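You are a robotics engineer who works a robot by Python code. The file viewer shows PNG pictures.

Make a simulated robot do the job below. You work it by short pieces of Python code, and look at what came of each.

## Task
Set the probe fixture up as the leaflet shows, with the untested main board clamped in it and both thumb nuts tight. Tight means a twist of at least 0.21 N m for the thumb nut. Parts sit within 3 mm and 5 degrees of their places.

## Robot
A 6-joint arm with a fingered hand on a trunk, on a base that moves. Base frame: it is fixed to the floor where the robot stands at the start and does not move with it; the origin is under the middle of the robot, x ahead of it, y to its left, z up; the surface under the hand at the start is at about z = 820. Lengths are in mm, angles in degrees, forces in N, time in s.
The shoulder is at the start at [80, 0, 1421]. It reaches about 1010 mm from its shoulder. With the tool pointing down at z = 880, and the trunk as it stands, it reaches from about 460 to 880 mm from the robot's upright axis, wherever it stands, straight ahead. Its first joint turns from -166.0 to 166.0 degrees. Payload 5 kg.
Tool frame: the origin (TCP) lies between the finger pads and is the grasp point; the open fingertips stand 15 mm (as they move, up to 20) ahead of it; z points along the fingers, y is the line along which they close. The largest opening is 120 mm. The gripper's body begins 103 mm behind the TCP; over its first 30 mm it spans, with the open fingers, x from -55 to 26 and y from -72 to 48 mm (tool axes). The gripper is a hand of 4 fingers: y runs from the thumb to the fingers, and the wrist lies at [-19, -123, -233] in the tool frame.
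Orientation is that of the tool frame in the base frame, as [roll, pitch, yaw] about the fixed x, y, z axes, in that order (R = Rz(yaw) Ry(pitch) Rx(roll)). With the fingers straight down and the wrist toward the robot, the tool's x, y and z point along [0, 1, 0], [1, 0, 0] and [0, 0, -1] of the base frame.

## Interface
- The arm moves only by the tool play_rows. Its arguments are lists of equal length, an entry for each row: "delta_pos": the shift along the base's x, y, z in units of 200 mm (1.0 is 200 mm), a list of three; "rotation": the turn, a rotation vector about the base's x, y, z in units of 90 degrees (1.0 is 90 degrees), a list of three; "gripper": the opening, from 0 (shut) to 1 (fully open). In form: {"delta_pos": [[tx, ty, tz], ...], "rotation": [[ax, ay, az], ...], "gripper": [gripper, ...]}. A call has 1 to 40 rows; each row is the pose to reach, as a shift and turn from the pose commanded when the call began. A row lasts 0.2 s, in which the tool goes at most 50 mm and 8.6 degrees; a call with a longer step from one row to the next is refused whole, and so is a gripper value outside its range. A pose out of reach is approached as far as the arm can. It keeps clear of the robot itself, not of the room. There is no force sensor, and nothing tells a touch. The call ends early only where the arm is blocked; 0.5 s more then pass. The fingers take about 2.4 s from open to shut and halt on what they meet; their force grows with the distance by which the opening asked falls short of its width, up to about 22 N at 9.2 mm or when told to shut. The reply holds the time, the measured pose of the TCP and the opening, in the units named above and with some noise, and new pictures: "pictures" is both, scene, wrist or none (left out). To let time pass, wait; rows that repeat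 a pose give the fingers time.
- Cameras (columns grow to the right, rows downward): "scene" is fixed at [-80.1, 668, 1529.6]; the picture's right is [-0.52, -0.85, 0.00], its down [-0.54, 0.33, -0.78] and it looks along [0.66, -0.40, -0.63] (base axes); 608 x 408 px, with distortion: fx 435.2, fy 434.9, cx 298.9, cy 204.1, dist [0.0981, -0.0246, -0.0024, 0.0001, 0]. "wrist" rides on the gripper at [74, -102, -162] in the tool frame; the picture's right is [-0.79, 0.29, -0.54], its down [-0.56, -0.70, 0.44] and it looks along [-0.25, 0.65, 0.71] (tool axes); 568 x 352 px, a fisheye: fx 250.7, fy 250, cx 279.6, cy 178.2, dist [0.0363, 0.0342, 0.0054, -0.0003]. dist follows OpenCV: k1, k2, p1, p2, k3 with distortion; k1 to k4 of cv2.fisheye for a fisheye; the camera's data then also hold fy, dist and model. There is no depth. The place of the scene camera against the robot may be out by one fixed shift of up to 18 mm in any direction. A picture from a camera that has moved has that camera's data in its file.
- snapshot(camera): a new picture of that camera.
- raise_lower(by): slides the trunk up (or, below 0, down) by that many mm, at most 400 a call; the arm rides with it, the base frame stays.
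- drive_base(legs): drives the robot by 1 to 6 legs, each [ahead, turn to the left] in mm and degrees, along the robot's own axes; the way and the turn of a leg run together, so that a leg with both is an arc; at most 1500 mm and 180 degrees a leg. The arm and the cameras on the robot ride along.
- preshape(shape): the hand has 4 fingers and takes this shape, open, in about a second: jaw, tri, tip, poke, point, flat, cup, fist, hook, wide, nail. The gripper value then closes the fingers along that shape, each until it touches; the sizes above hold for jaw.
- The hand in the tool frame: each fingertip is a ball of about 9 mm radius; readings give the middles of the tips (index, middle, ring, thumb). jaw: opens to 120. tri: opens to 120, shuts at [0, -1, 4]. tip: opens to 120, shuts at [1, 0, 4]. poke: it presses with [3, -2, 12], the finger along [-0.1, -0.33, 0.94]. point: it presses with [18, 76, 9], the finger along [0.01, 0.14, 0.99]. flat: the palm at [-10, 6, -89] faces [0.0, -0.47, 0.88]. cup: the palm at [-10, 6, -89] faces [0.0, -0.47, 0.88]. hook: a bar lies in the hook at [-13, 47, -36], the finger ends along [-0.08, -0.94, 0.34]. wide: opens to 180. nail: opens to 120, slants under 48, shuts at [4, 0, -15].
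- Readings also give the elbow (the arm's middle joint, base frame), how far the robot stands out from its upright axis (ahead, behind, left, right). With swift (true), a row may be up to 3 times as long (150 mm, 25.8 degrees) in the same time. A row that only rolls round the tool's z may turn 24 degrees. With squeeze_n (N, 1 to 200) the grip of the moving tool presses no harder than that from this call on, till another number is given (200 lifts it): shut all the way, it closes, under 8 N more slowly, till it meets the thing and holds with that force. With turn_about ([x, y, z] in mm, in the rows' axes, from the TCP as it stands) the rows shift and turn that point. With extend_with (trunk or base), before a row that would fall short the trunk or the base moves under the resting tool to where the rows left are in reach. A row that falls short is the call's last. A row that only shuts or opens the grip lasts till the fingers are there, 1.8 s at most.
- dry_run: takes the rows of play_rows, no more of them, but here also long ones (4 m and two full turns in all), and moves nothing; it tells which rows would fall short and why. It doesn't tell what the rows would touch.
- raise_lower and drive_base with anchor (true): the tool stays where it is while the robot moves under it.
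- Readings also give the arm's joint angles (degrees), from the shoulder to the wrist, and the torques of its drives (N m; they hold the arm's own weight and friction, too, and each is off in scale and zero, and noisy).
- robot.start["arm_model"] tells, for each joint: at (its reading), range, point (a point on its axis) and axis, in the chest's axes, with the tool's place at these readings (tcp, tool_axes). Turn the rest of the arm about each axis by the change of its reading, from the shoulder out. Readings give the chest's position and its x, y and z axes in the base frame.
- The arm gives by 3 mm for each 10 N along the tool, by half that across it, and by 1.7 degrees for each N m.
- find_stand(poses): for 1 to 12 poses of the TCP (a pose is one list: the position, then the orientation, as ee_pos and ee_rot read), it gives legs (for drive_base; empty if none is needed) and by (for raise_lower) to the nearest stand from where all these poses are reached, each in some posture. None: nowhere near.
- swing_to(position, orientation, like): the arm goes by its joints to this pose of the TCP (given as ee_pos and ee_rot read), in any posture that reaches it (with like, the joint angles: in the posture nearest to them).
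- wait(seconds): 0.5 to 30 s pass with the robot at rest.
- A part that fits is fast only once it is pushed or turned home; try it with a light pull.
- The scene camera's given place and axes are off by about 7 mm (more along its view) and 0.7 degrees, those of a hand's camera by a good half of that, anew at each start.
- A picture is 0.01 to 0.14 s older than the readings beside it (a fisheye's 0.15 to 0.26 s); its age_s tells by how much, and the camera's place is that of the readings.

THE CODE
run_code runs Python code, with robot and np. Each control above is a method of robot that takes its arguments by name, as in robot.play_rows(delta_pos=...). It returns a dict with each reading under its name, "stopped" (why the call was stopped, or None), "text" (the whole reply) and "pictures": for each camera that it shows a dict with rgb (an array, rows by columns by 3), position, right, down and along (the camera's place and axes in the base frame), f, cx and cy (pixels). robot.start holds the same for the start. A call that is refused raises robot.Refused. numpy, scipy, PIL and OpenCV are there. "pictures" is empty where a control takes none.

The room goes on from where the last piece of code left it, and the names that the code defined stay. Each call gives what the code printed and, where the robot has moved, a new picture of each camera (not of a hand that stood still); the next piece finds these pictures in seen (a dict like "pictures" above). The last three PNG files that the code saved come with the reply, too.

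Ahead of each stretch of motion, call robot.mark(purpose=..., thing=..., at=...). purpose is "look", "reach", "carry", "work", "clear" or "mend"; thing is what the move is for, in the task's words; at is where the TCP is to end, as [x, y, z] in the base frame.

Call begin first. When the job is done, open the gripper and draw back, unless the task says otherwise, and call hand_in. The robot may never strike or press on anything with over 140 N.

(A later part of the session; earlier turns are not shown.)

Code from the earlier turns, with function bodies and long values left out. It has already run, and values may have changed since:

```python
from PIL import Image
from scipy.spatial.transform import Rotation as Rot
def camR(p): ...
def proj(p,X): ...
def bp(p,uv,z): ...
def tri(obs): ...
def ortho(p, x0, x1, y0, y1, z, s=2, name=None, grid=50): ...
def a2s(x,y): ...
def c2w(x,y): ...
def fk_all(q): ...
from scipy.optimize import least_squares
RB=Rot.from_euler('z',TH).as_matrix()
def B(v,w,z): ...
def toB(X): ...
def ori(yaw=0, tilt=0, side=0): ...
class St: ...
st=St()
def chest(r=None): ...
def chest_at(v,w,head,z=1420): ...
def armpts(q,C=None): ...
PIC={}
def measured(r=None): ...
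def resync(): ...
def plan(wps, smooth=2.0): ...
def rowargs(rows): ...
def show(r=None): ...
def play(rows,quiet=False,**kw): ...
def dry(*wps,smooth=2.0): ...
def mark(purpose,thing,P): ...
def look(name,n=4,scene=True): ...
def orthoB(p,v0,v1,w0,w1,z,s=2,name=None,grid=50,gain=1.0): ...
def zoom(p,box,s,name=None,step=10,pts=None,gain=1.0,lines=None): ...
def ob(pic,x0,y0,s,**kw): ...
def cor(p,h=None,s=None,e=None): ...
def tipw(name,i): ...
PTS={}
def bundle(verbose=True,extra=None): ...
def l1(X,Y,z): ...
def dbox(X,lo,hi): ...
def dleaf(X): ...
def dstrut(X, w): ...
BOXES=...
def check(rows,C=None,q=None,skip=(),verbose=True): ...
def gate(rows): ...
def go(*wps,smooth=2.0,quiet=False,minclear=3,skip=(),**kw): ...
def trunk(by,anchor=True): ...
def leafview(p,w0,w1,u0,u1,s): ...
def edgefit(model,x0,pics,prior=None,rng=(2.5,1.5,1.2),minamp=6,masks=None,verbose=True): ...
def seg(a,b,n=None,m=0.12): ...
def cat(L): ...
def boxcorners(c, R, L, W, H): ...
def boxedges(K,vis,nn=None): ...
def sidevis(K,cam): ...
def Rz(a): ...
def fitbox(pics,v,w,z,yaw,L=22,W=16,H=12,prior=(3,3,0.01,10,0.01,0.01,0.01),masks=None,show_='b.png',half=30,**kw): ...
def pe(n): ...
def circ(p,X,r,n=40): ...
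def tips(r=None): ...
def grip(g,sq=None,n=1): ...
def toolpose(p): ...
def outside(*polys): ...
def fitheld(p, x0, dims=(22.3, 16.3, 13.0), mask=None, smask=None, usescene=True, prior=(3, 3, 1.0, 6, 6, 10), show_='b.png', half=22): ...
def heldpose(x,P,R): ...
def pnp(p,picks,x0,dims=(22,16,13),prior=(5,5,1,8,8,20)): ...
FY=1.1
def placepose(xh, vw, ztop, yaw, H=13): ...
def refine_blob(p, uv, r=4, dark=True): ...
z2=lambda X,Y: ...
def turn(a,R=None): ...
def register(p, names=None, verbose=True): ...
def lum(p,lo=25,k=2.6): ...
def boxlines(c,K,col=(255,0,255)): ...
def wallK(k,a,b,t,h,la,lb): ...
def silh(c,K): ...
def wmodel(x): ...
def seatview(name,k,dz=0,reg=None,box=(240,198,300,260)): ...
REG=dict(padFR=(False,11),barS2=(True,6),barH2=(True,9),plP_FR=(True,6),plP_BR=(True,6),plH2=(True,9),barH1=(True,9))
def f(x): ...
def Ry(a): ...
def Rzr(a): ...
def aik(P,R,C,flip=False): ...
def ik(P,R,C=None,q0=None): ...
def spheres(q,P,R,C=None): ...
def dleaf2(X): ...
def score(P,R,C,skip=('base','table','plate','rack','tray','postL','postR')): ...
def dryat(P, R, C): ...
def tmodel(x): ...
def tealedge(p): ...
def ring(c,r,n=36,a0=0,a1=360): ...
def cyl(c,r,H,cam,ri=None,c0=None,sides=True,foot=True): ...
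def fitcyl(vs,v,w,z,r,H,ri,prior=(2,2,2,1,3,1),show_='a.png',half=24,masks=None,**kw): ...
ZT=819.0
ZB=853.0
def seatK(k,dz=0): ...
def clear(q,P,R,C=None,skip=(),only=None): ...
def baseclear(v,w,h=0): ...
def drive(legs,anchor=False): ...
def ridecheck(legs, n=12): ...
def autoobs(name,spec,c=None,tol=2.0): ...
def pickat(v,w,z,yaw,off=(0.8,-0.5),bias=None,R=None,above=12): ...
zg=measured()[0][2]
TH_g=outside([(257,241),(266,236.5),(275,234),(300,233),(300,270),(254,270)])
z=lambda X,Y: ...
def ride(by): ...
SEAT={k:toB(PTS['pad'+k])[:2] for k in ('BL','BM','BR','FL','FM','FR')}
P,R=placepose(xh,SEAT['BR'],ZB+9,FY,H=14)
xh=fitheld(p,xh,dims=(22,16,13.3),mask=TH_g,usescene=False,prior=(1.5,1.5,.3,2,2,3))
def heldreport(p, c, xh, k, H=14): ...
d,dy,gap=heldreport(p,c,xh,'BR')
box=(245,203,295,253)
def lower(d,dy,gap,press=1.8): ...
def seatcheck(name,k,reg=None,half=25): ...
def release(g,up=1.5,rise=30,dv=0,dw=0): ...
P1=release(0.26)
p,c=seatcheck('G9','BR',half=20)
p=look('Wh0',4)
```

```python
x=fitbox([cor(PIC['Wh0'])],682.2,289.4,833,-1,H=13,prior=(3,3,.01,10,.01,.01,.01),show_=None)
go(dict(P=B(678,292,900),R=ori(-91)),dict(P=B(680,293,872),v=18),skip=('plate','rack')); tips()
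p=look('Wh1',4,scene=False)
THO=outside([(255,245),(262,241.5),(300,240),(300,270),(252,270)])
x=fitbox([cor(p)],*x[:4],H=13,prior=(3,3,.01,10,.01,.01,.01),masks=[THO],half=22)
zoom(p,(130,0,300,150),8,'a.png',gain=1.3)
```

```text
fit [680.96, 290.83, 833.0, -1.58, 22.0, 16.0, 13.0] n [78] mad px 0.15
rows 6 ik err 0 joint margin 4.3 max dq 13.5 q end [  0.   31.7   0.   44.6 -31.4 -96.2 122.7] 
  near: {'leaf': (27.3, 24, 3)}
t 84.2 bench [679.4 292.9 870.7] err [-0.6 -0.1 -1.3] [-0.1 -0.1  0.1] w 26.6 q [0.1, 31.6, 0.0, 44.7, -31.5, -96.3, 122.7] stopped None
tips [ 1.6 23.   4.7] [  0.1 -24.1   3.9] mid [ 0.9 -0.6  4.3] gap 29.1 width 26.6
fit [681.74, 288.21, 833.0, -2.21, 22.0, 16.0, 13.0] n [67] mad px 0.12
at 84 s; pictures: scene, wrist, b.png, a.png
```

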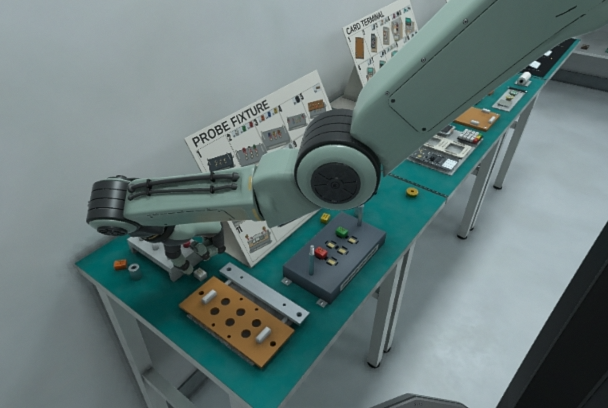

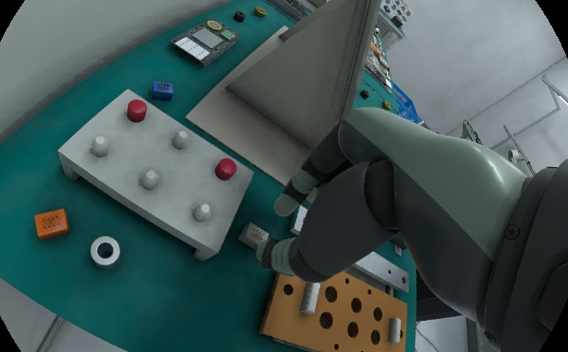

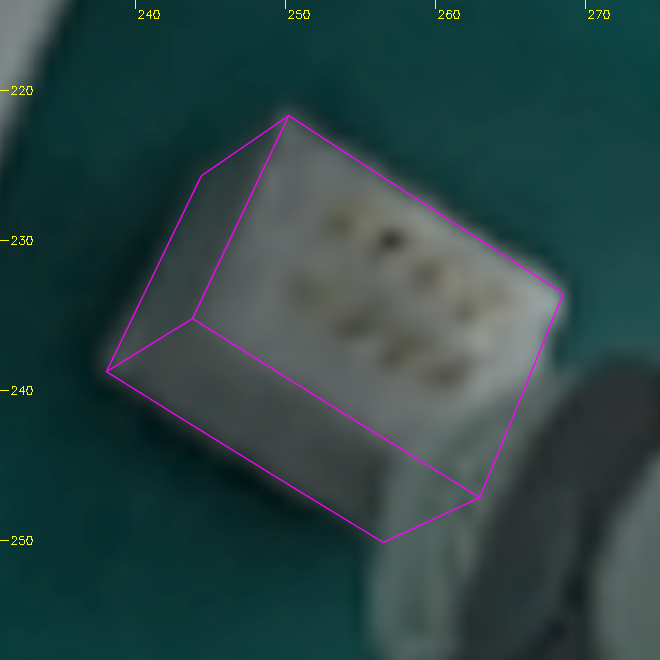

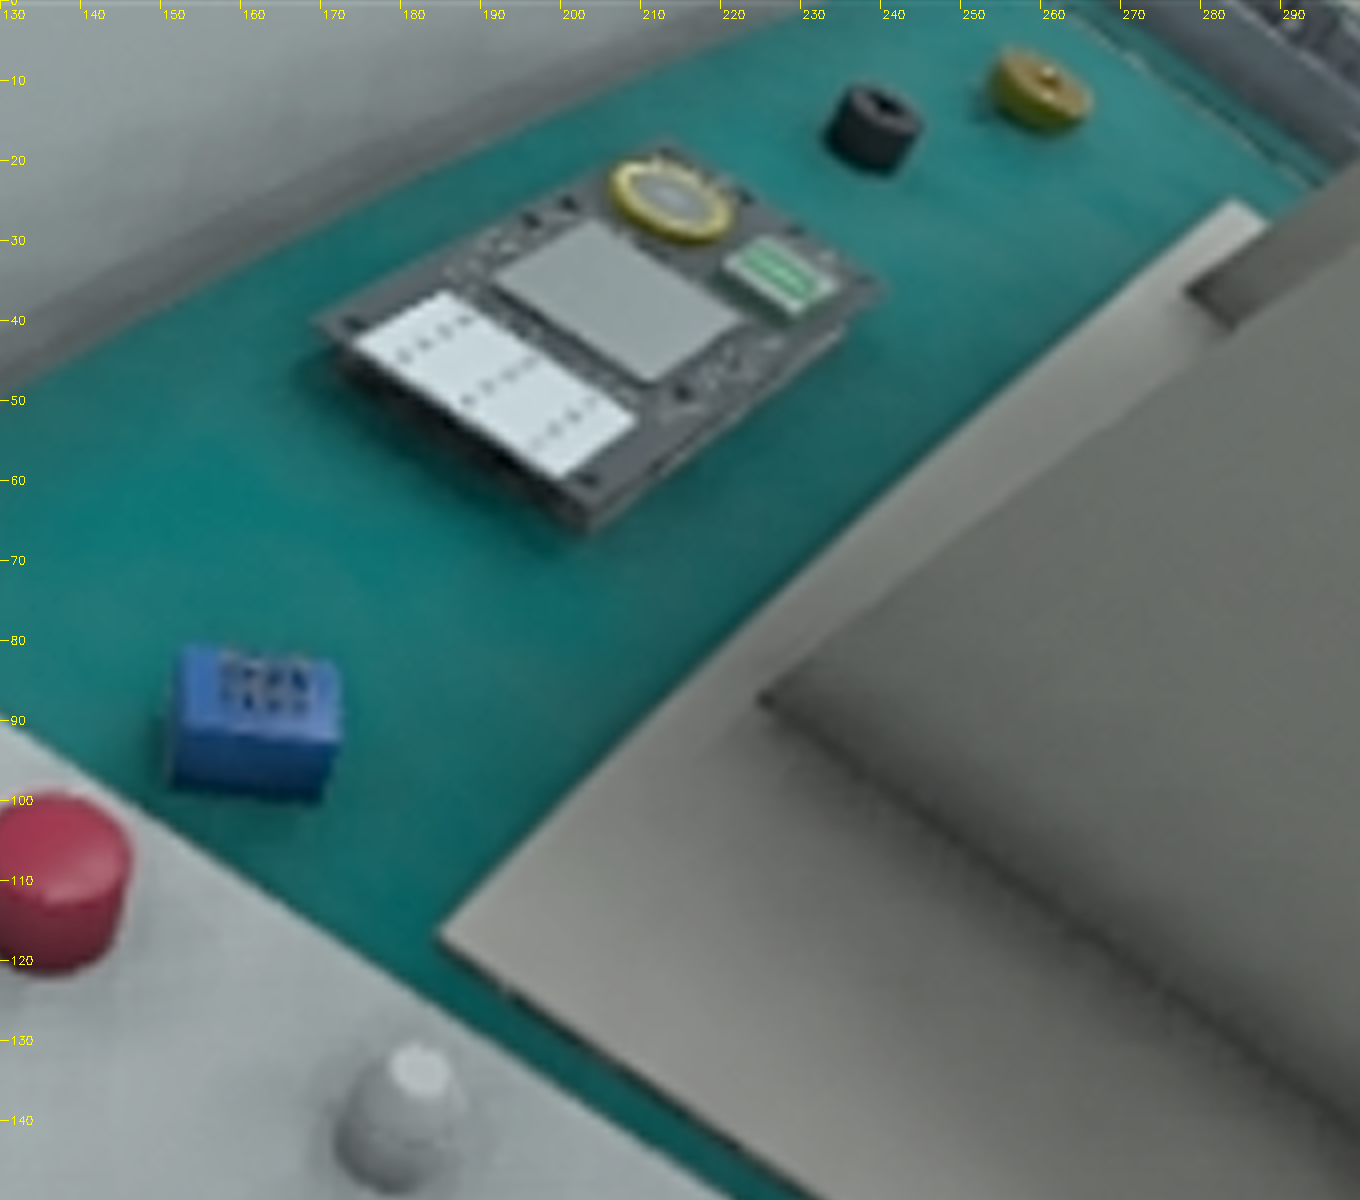

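```python
pickat(x[0],x[1],836.7,x[3]-90,off=(0.8,-1.2))
p=look('Wh2',3,scene=False)
grip(0.0,10); tips(); zg=measured()[0][2]
mark('carry','white probe block',B(505,70,871))
go(dict(P=st.P+[0,0,8],v=4),dict(P=st.P+B(-2,0,38),v=15),smooth=1.5,skip=('plate','rack')); tips()
p3=look('Wh3',4,scene=False)
Image.fromarray(np.hstack([zoom(q,(248,200,298,255),14,gain=1.4) for q in (p,p3)])).save('a.png')
TH_n=outside([(259,236),(268,231),(275,229),(300,228),(300,270),(256,270)])
xh=fitheld(p3,[0.8,-1.5,zg-833,0,0,90],dims=(22,16,13.3),mask=TH_n,usescene=False,prior=(2,2,.3,3,3,4))
```

```text
rows 5 ik err 0 joint margin 19.7 max dq 5.1 q end [  0.7  36.8   0.   28.7 -31.  -87.3 128.8] 
  near: {'leaf': (23.2, 26, 2)}
t 85.5 bench [681.4 287.1 837.3] err [ 0.  -0.  -0.3] [-0.2  0.   0.2] w 26.6 q [0.8, 36.8, 0.0, 28.6, -31.3, -87.1, 128.6] stopped None
tips [ 1.6 23.   4.7] [  0.1 -24.1   3.9] mid [ 0.9 -0.6  4.3] gap 29.1 width 26.6
t 87.0 bench [681.2 287.1 837.4] err [-0.2  0.  -0.2] [-0.1 -0.1  0.2] w 11.6 q [0.8, 36.8, 0.0, 28.7, -31.2, -87.2, 128.6] stopped None
tips [ 2.4 14.4  4.8] [  0.5 -15.    4. ] mid [ 1.4 -0.3  4.4] gap 11.5 width 11.6
rows 6 ik err 0 joint margin 17.5 max dq 5.3 q end [  0.6  31.1   0.   46.2 -31.3 -97.5 122.7] 
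  near: {'leaf': (22.1, 24, 4), 'table': (28.8, 21, 0)}
t 88.6 bench [679.2 286.1 874.6] err [-0.1 -1.  -1. ] [-0.1 -0.1  0.2] w 11.5 q [0.7, 31.0, 0.0, 46.3, -31.5, -97.4, 122.4] stopped None
tips [ 2.4 14.4  4.8] [  0.5 -15.    4. ] mid [ 1.4 -0.3  4.4] gap 11.5 width 11.5
fit [2.08, 0.6, 4.37, 0.32, -14.32, 88.78] n [51] mad px 0.26
at 89 s; pictures: scene, wrist, a.png, b.png
```

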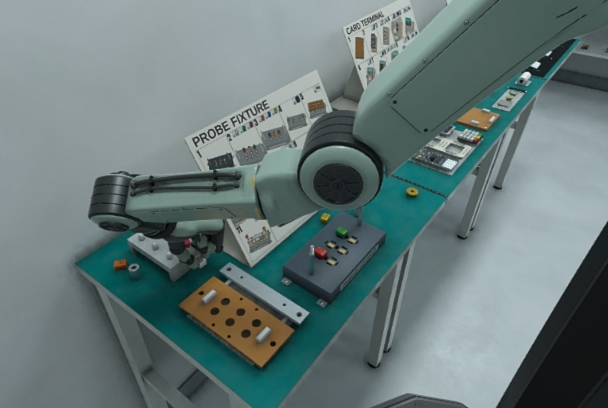

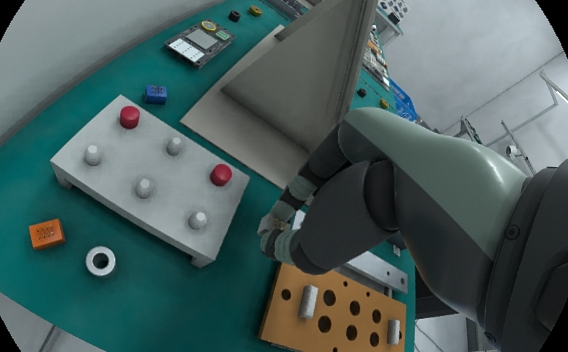

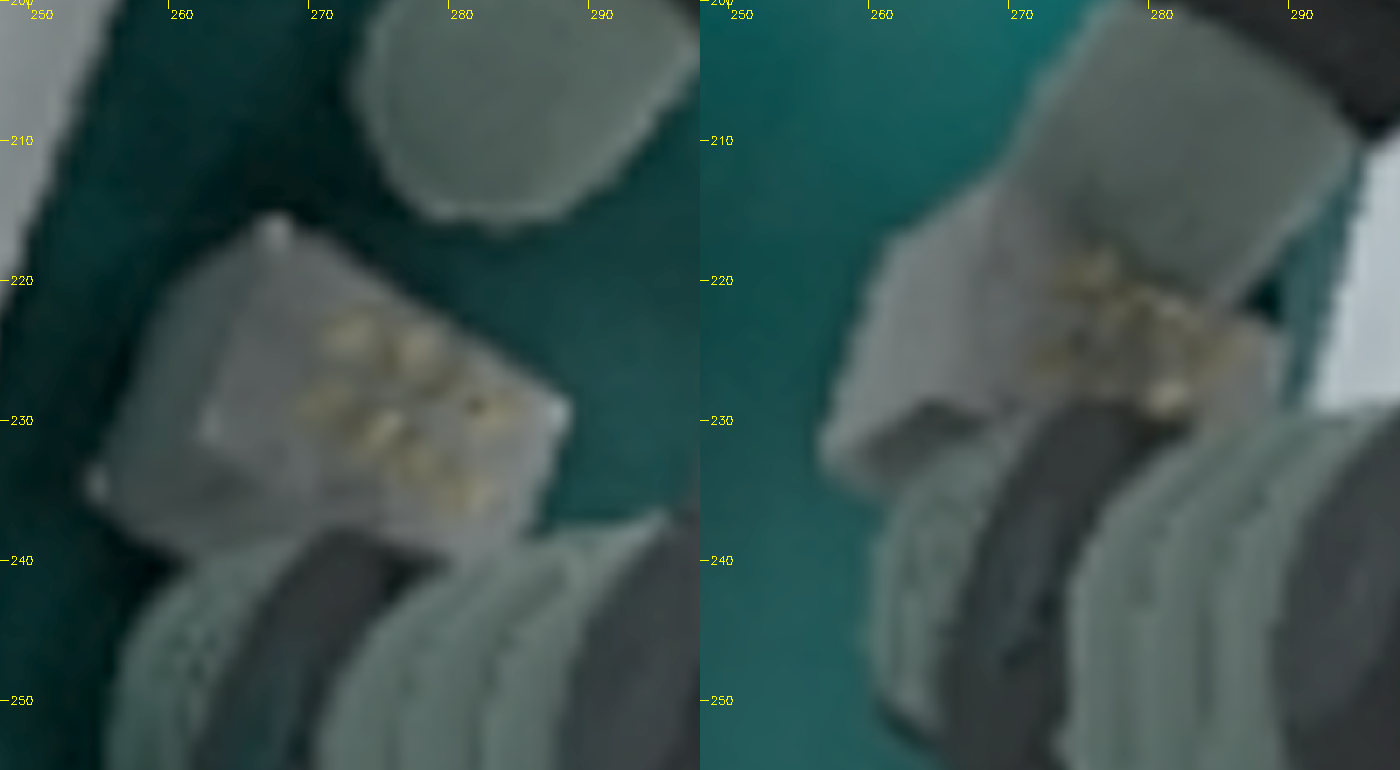

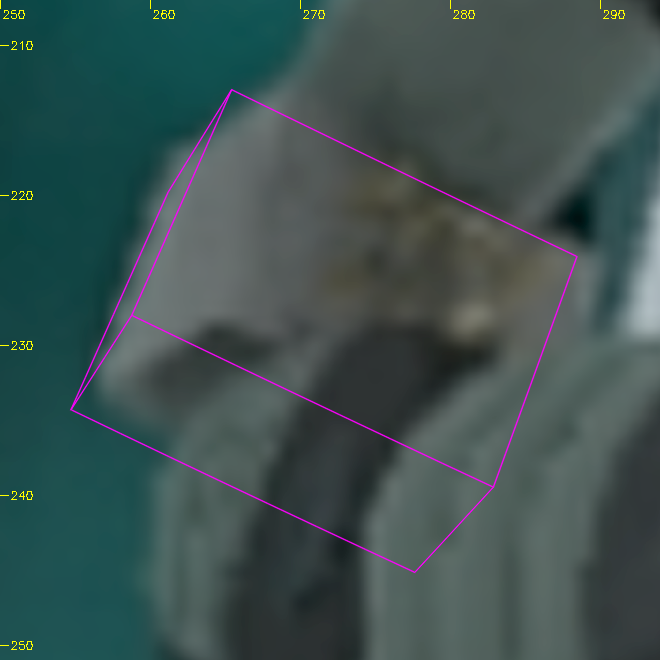

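```python
z=lambda X,Y:(248+(X-700)/14,200+Y/14); z0=lambda X,Y:(248+X/14,200+Y/14)
x0_=pnp(PIC['Wh2'],{1:z0(274,212),0:z0(203,430),4:z0(86,492),5:z0(166,288),2:z0(575,405)},[0.8,-1.2,4.3,0,0,90],dims=(22,16,13),prior=(5,5,.3,8,8,20))
x1=pnp(PIC['Wh3'],{1:z(998,172),0:z(930,400),4:z(818,458),5:z(890,238),2:z(1292,335)},[0.8,-1.2,4.3,0,0,90],dims=(22,16,13),prior=(5,5,.5,8,8,20))
def showheld(p,x,H=13,name='b.png',box=(248,200,298,255)):
    c=cor(p); K=boxcorners(*heldpose(x,*toolpose(p)),22,16,H)
    Image.fromarray(np.hstack([zoom(lum(p,30,2.6),box,14),zoom(p,box,14,gain=1.5,lines=boxlines(c,K))])).save(name)
showheld(PIC['Wh3'],x1)
```

```text
pnp [0.0, -0.96, 4.25, 2.79, 1.01, 89.89] res [ 0.5  0.1 -0.3 -0.1  0.   0.3  0.3  0.  -0.7 -0.3]
pnp [-0.98, 2.25, 4.15, -0.77, 0.95, 94.61] res [ 0.1  0.1 -0.1  0.   0.2 -0.1  0.2  0.1 -0.4 -0. ]
at 89 s; pictures: b.png
```

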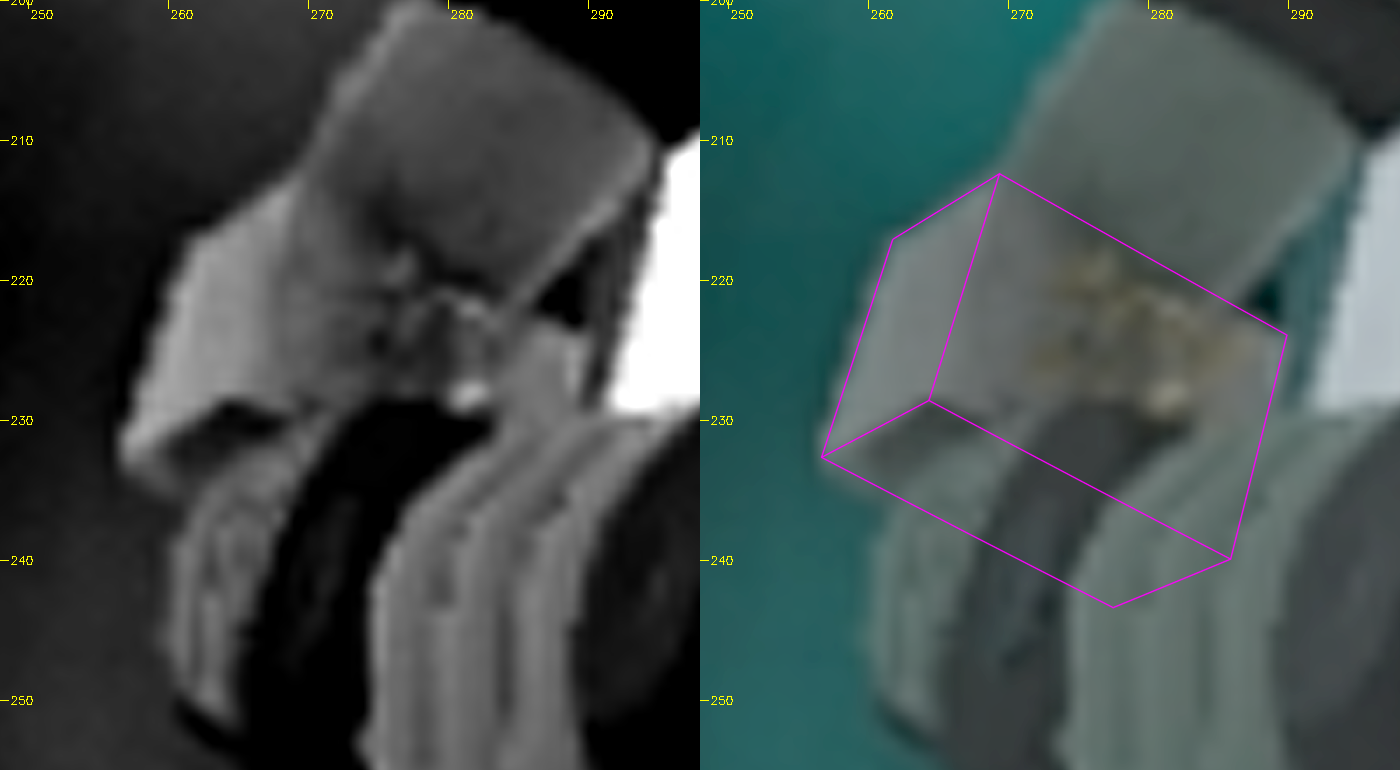

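```python
xh=x1.copy(); xh[3:5]=0
P,R=placepose(xh,SEAT['BM'],ZB+9,FY,H=14); print(toB(P),toB(R[:,1]*100))
go(dict(P=B(610,215,950)),dict(P=B(545,95,950),R=R),dict(P=P+[0,0,40],v=30),dict(P=P,v=14),skip=('base','plate','rack')); tips()
p=look('Wh4',5); zoom(p,(220,170,350,290),10,'a.png',gain=1.4); zoom(p['scene'],(300,215,365,275),14,'b.png',gain=1.4)
```

```text
[506.1  72.4 880.1] [ -6.1 -99.8   0. ]
rows 13 ik err 0 joint margin 0.9 max dq 12.7 q end [  19.1   -6.9    0.    98.8  -36.3 -100.   100.2] 
  near: {'leaf': (16.2, 24, 0), 'postR': (34.1, 24, 11), 'postL': (31.4, 25, 12)}
t 91.7 bench [505.7  71.7 879.4] err [-0.4 -0.8 -0.7] [-0.  0.  0.] w 12.0 q [19.4, -6.9, 0.0, 98.7, -36.3, -99.6, 99.9] stopped None
tips [ 2.4 14.4  4.8] [  1.  -15.1   3.8] mid [ 1.7 -0.3  4.3] gap 11.6 width 12.0
at 92 s; pictures: scene, wrist, a.png, b.png
```

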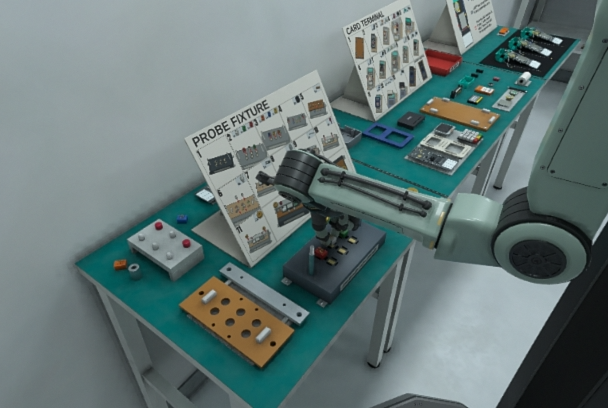

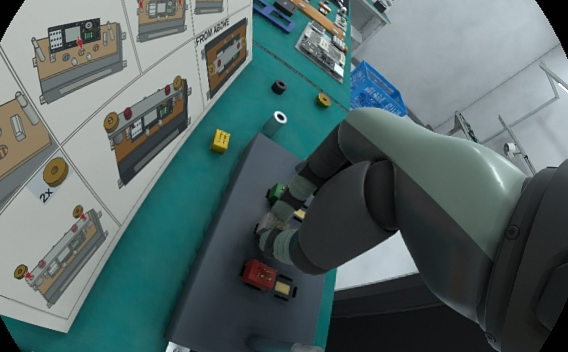

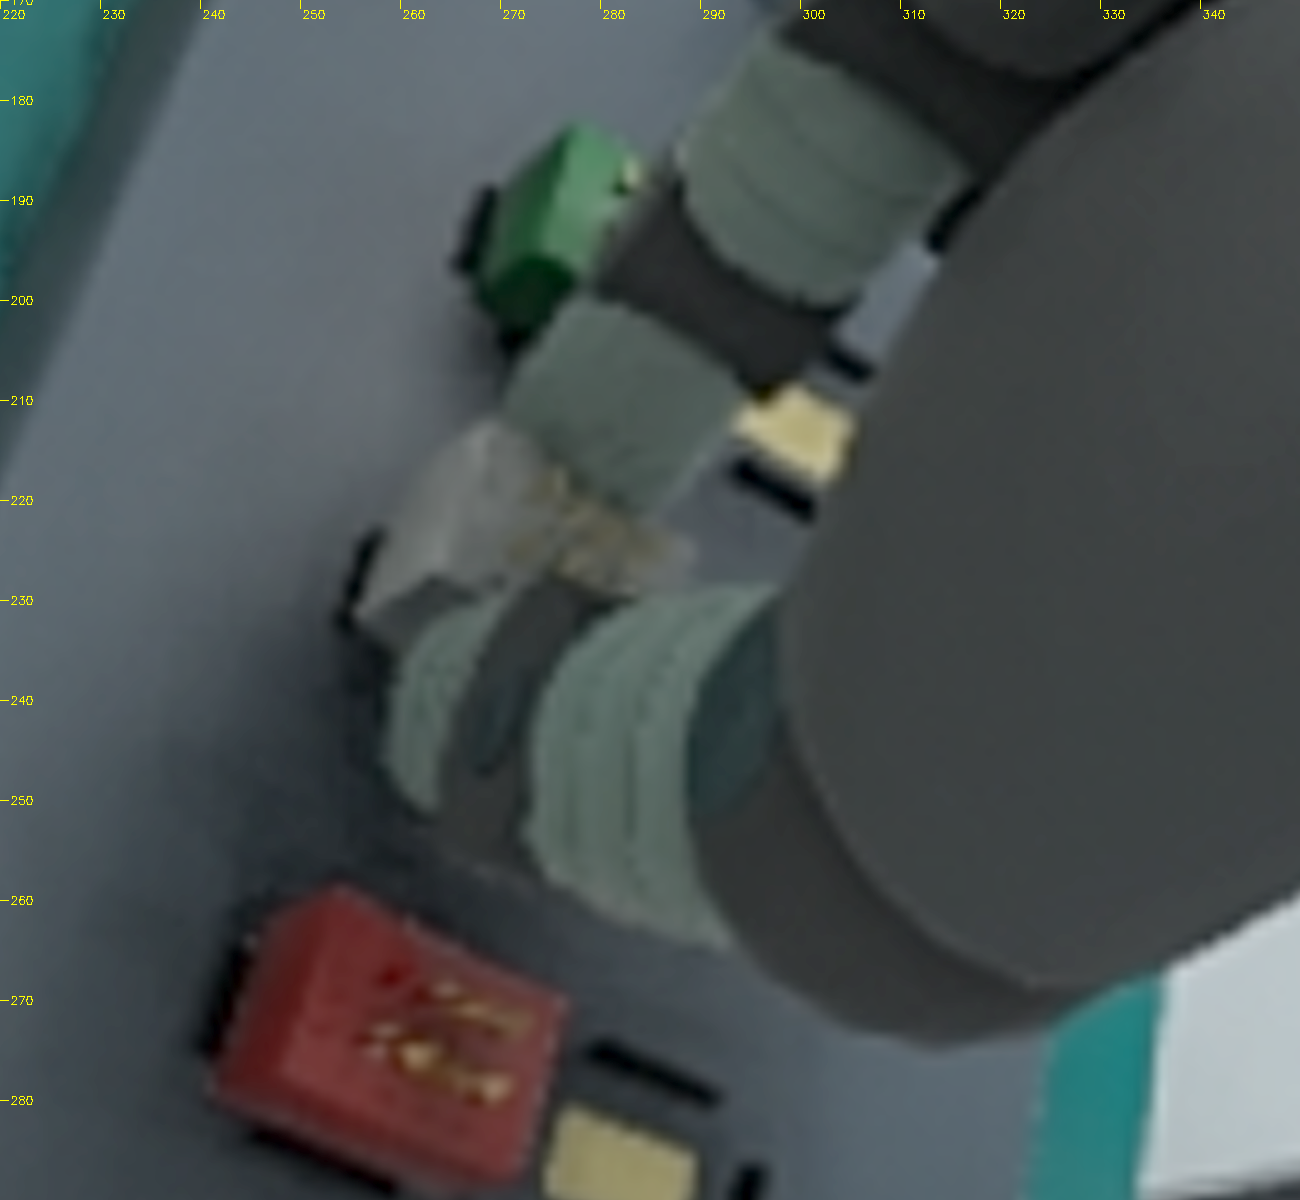

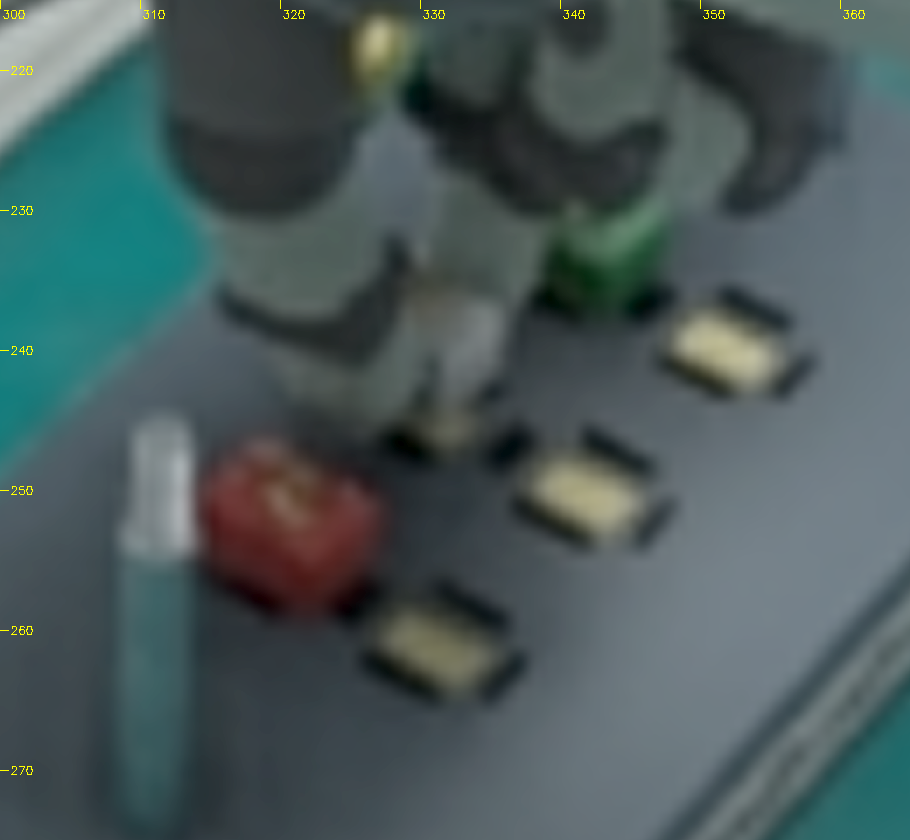

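```python
XW=[11.74,8.76,1.1,3.5,13,9.5]
def overlay(p,c,k,gap,placed,box=(235,175,315,295),s=9,name='a.png',extra=()):
    L=[l for kk in SEAT for K in wallK(kk,*XW) for l in boxlines(c,K,(255,255,0)) if kk not in placed]+[l for kk in placed for l in boxlines(c,seatK(kk),(0,255,255))]+boxlines(c,seatK(k,gap))+list(extra)
    Image.fromarray(np.hstack([zoom(lum(p,15,2.4),box,s),zoom(p,box,s,gain=1.5,lines=L)])).save(name)
p=PIC['Wh4']; c=register(p,dict(padFL=(False,11),greyA=(True,9),nutA=(True,7),lr1=(True,5),lr2=(True,5)))
gap=measured()[0][2]-(ZB+zg-ZT); print(gap)
overlay(p,c,'BM',gap,('BL','BR'))
box=(248,200,298,255); Image.fromarray(np.hstack([zoom(lum(p,30,2.6),box,14),zoom(p,box,14,gain=1.5,lines=boxlines(c,seatK('BM',gap)))])).save('b.png')
```

```text
reg [0.32, -0.52, -0.67, 0.12, -0.05, -0.01] {'padFL': [0.0, -0.3], 'greyA': [-0.1, 0.0], 'nutA': [0.0, 0.2], 'lr1': [-0.2, 0.1], 'lr2': [0.4, -0.1]}
7.999999999999886
at 92 s; pictures: a.png, b.png
```

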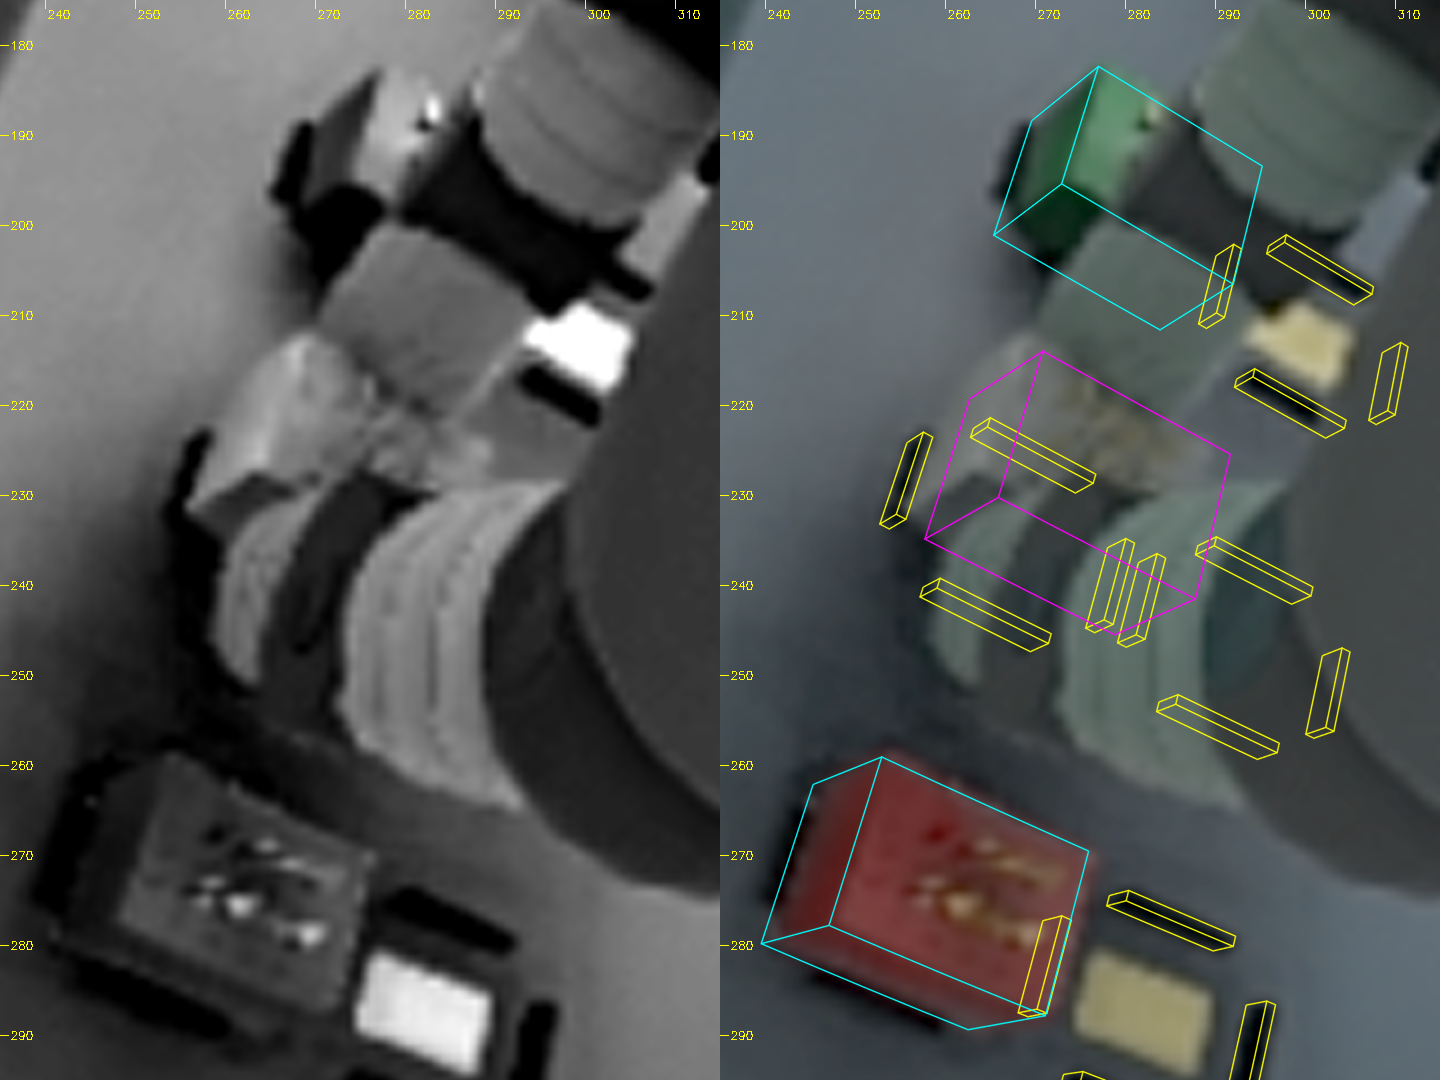

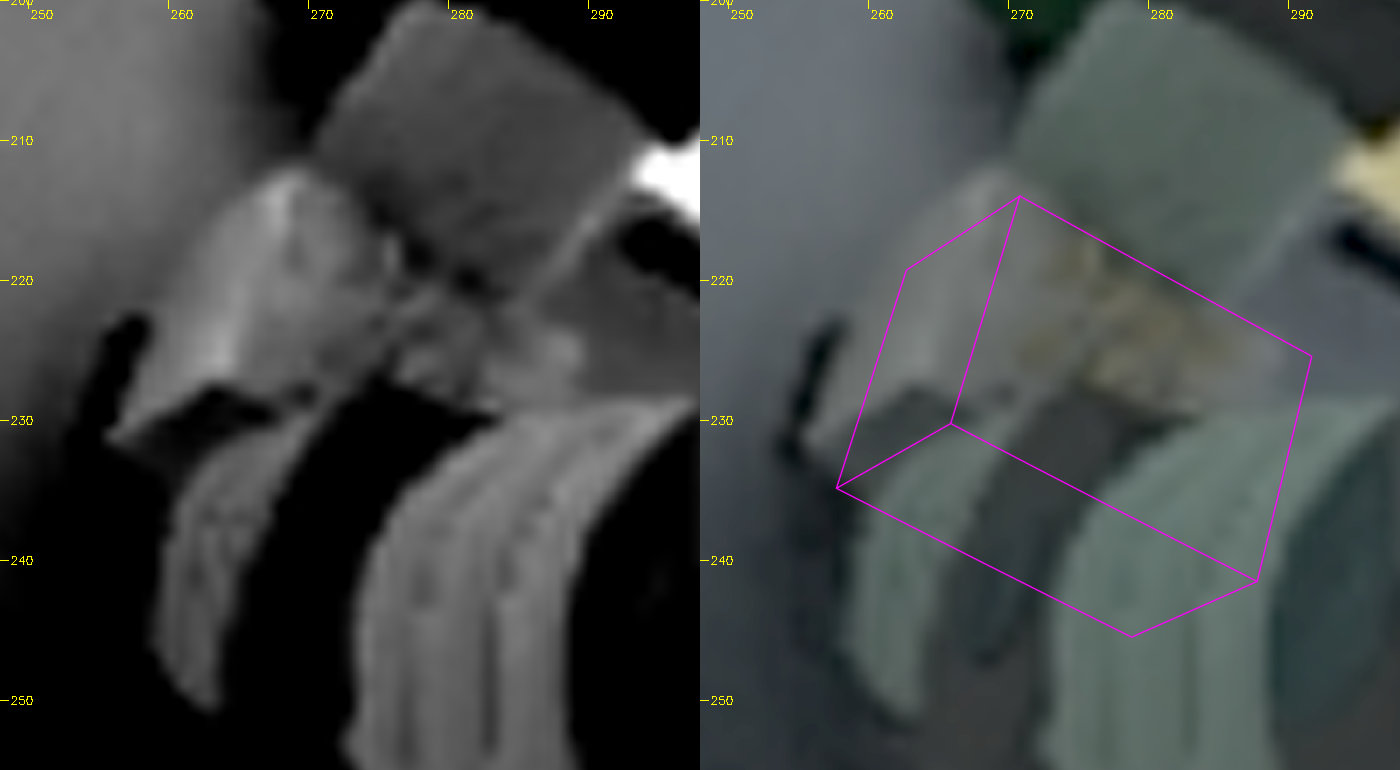

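```python
def need(c,k,gap,picks,yaw0,H=13):
    idx=list(picks); uv=np.array([picks[i] for i in idx])
    def K(x): return boxcorners(B(x[0],x[1],ZB+14+gap),RB@Rz(x[2])@Rot.from_rotvec(np.radians([x[3],x[4],0])).as_matrix(),22,16,H)
    r=least_squares(lambda x:np.r_[((proj(c,K(x)[idx])-uv)/0.35).ravel(),x[3:]/2.0],[*SEAT[k],yaw0,0,0]); x=r.x
    bot=toB(K(x)[4:].mean(0)); top=toB(K(x)[:4].mean(0)); d=SEAT[k]-bot[:2]; dy=(FY-x[2]+90)%180-90
    print('shift',d,'top shift',SEAT[k]-top[:2],'turn',round(dy,1),'tilt',x[3:],'res',np.round(r.fun[:-2]*.35,1)); return d,dy
z0=lambda X,Y:(248+X/14,200+Y/14)
d,dy=need(c,'BM',gap,{1:z0(295,166),0:z0(217,387),4:z0(103,437),2:z0(590,332)},FY)
lower(d,dy,gap); print('seated z would be',ZB+zg-ZT)
p=look('Wh5',4); c=register(p,dict(padFL=(False,11),greyA=(True,9),nutA=(True,7),lr1=(True,5),lr2=(True,5)),verbose=False)
Image.fromarray(np.hstack([zoom(lum(p,30,2.6),box,14),zoom(p,box,14,gain=1.5,lines=boxlines(c,seatK('BM')))])).save('b.png')
```

```text
shift [-2.7  1.1] top shift [-2.5  0.7] turn 1.9 tilt [-1.8 -0.8] res [ 0.1 -0.4 -0.2 -0.1  0.4  0.3 -0.4  0.2]
t 93.2 bench [502.8  72.3 872.2] err [-0.6 -1.3  1.9] [-0.1 -0.2 -0.1] w 12.3 q [19.1, -7.7, 0.0, 98.3, -36.4, -97.8, 99.5] stopped None
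tips [ 2.4 14.4  4.8] [  1.  -15.1   3.8] mid [ 1.7 -0.3  4.3] gap 11.6 width 12.3
seated z would be 871.4000000000001
at 93 s; pictures: scene, wrist, b.png
```

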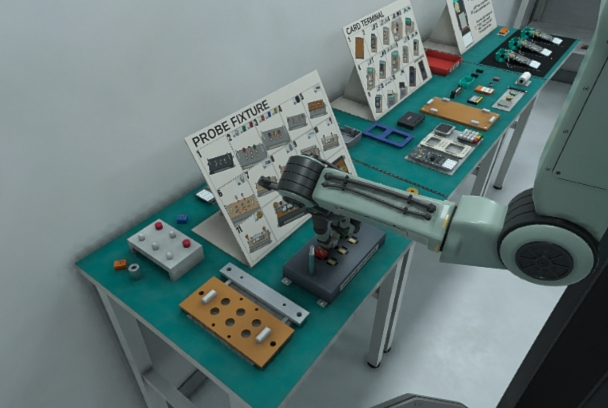

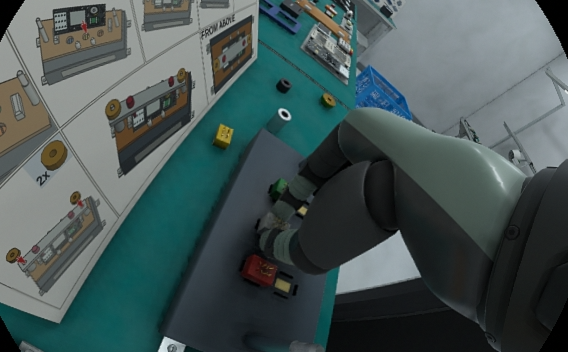

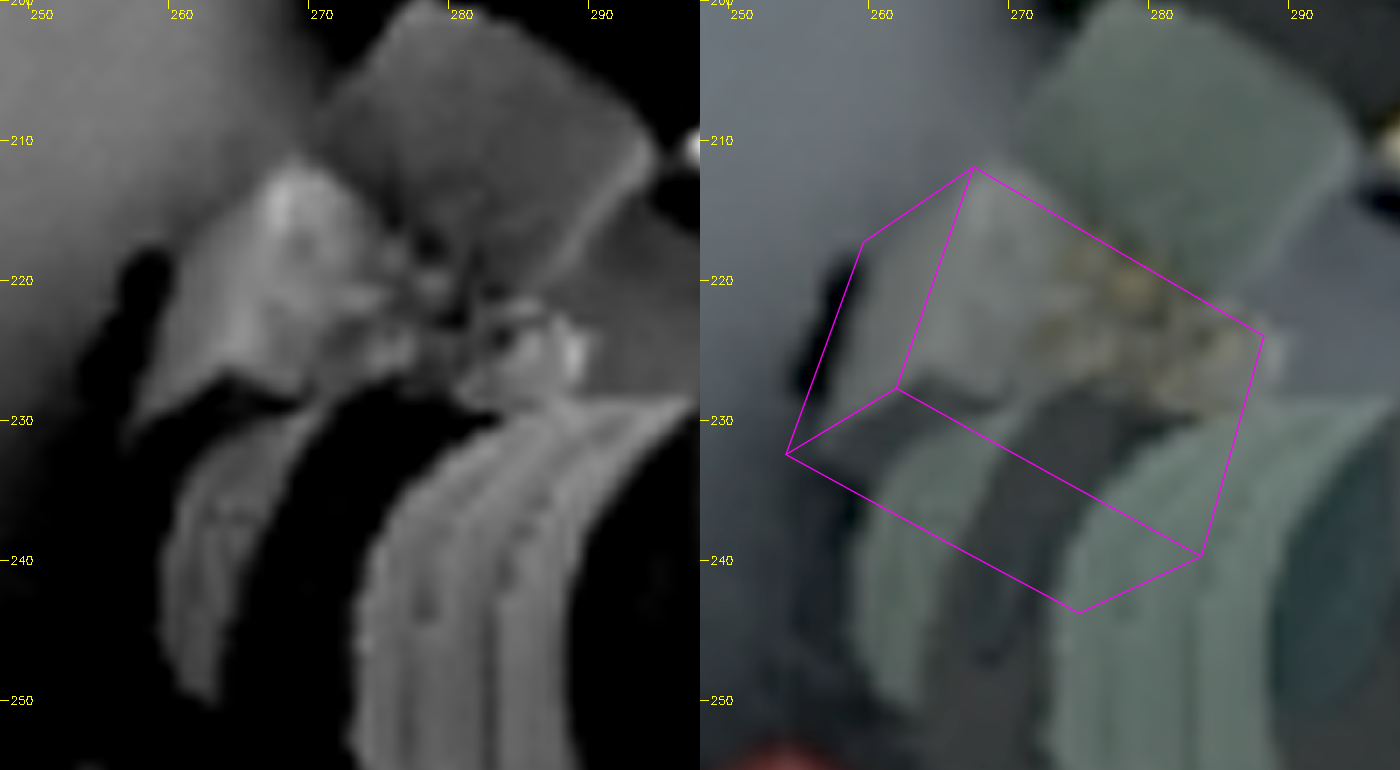

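```python
pk={1:z0(298,160),0:z0(230,368),4:z0(122,440),2:z0(590,328)}
for g_ in (0,1.5,3.5): print(g_,end=' '); need(c,'BM',g_,pk,FY)
overlay(p,c,'BM',3.0,('BL','BR'),box=(245,178,305,290),s=11)
s=cor(p['scene']); Image.fromarray(np.hstack([zoom(s,(315,228,350,263),20,gain=1.6,lines=boxlines(s,seatK('BM'))),zoom(lum(s,20,2.5),(315,228,350,263),20)])).save('b.png')
```

```text
0 shift [1.6 1.3] top shift [1.5 1.8] turn 0.8 tilt [1.8 0.4] res [ 0.3 -0.2 -0.2  0.2  0.   0.  -0.1 -0. ]
1.5 shift [1.  0.4] top shift [0.9 0.9] turn 0.7 tilt [2.  0.1] res [ 0.3 -0.3 -0.2  0.3 -0.1  0.1  0.  -0. ]
3.5 shift [ 0.1 -0.9] top shift [ 0.1 -0.4] turn 0.5 tilt [ 2.3 -0.2] res [ 0.3 -0.5 -0.2  0.3 -0.2  0.2  0.2 -0. ]
at 93 s; pictures: a.png, b.png
```

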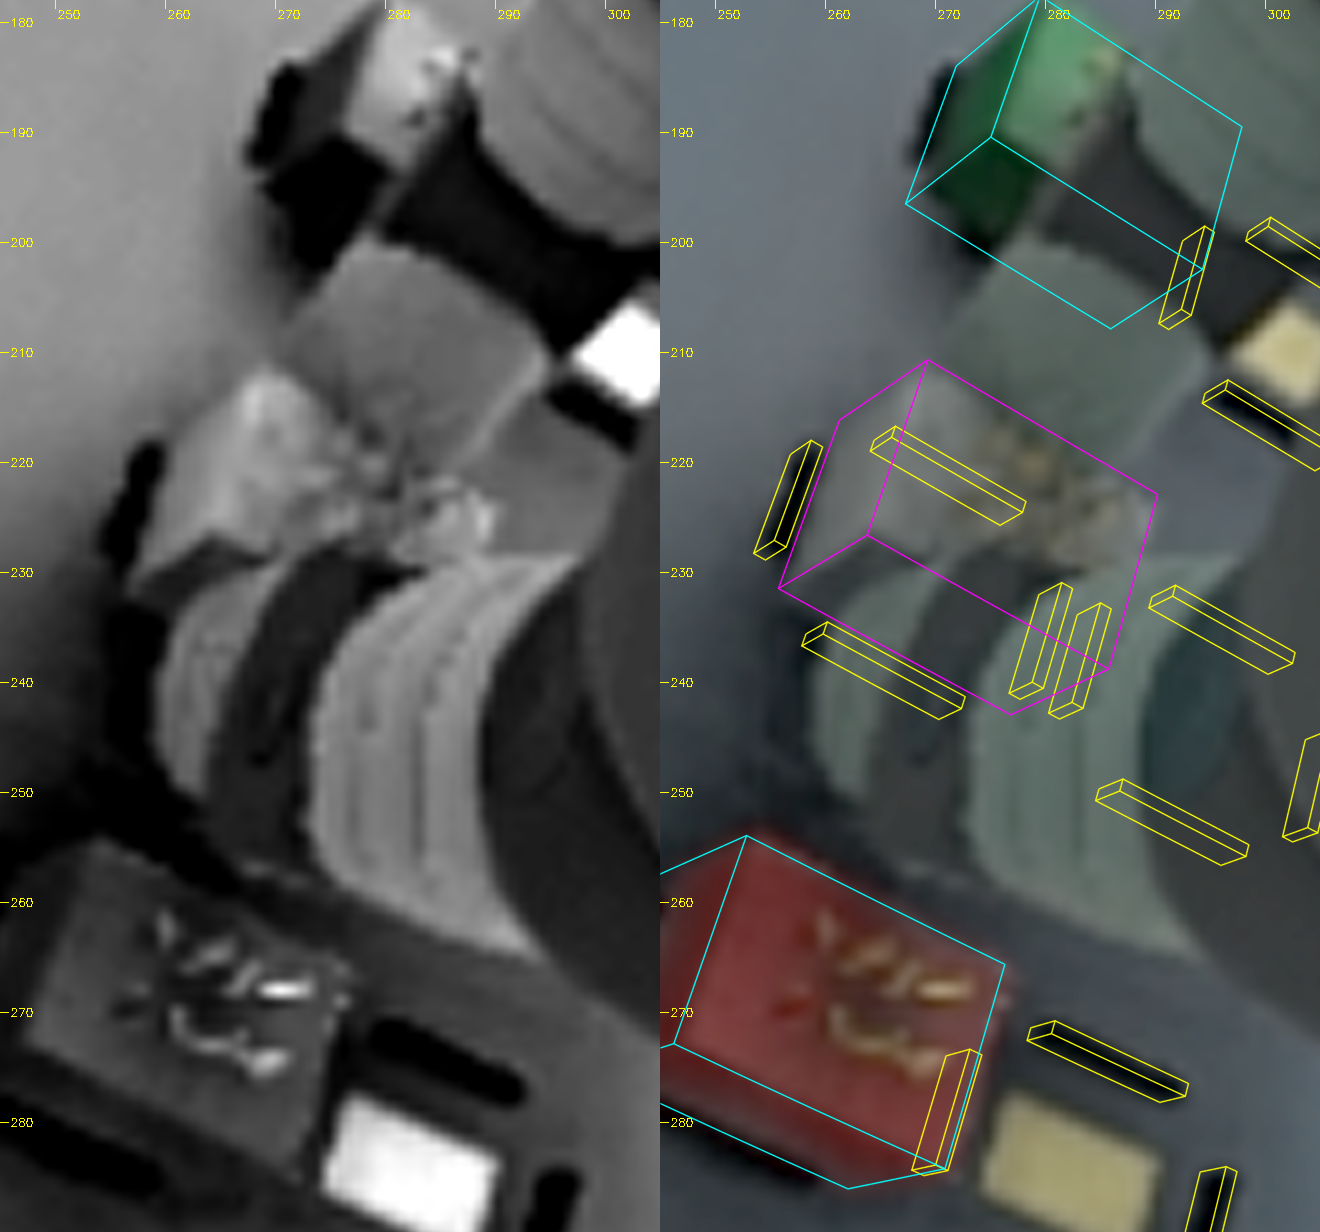

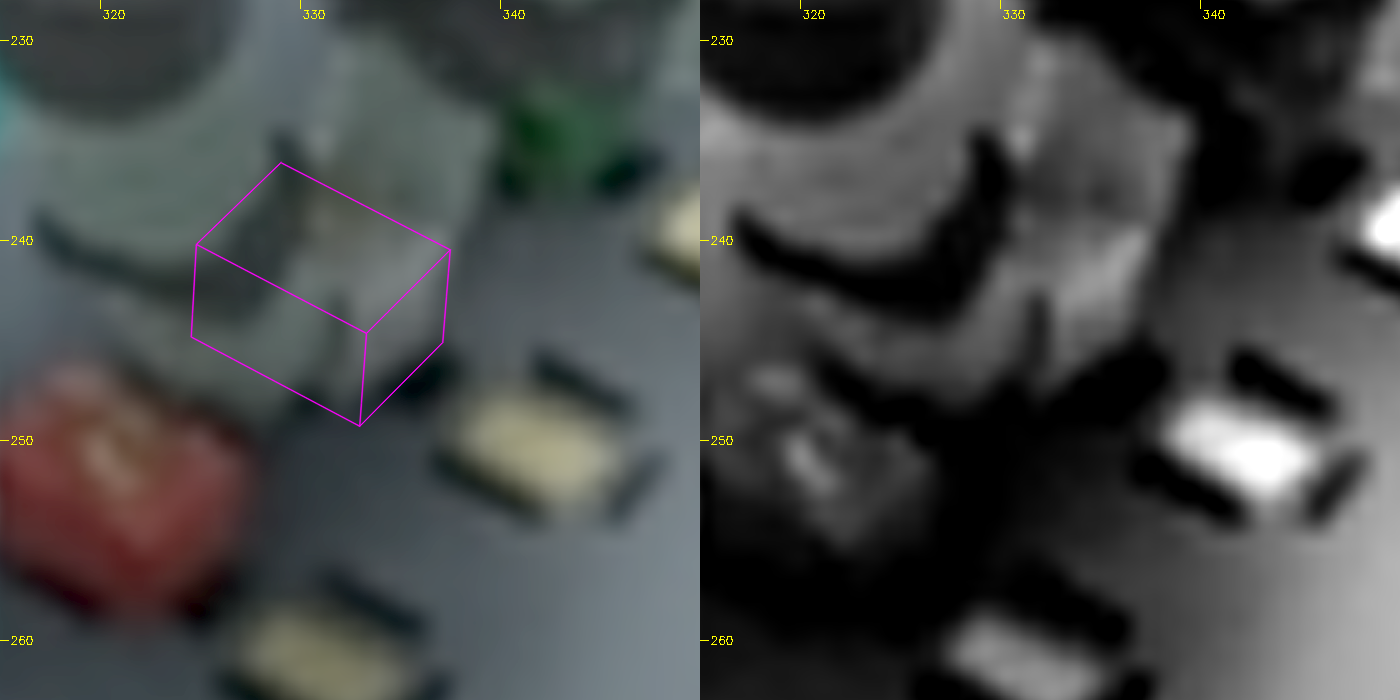

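```python
mark('clear','white probe block',st.P+[0,0,60])
P1=release(0.185,up=1.2); tips()
go(dict(P=P1+B(0,0,22),v=10),dict(P=P1+B(8,10,70),g=0.23),skip=('base',),smooth=1.5)
REG2=dict(padFL=(False,11),greyA=(True,9),nutA=(True,7),lr1=(True,5),lr2=(True,5))
p=look('Wh6',5); c=register(p,REG2)
u=proj(c,seatK('BM')).mean(0).round(); overlay(p,c,'BM',0,('BL','BR'),box=(u[0]-30,u[1]-45,u[0]+30,u[1]+55),s=12)
```

```text
tips [ 1.6 19.9  5.2] [  1.5 -18.6   2.8] mid [1.6 0.6 4. ] gap 20.6 width 21.2
rows 5 ik err 0 joint margin 6.9 max dq 4.6 q end [  17.3   -6.3    0.   108.5  -37.9 -108.1   93.7] 
  near: {'postL': (26.6, 25, 0)}
t 96.3 bench [509.6  82.8 941.6] err [-1.9 -0.7  0.1] [-0.1 -0.1 -0.1] w 26.2 q [17.6, -6.4, 0.0, 108.6, -37.9, -108.0, 93.5] stopped None
reg [0.37, -0.57, -0.61, 0.17, -0.14, 0.07] {'padFL': [0.0, -0.6], 'greyA': [-0.1, 0.1], 'nutA': [-0.2, 0.1], 'lr1': [-0.0, 0.1], 'lr2': [0.2, -0.0]}
at 96 s; pictures: scene, wrist, a.png
```

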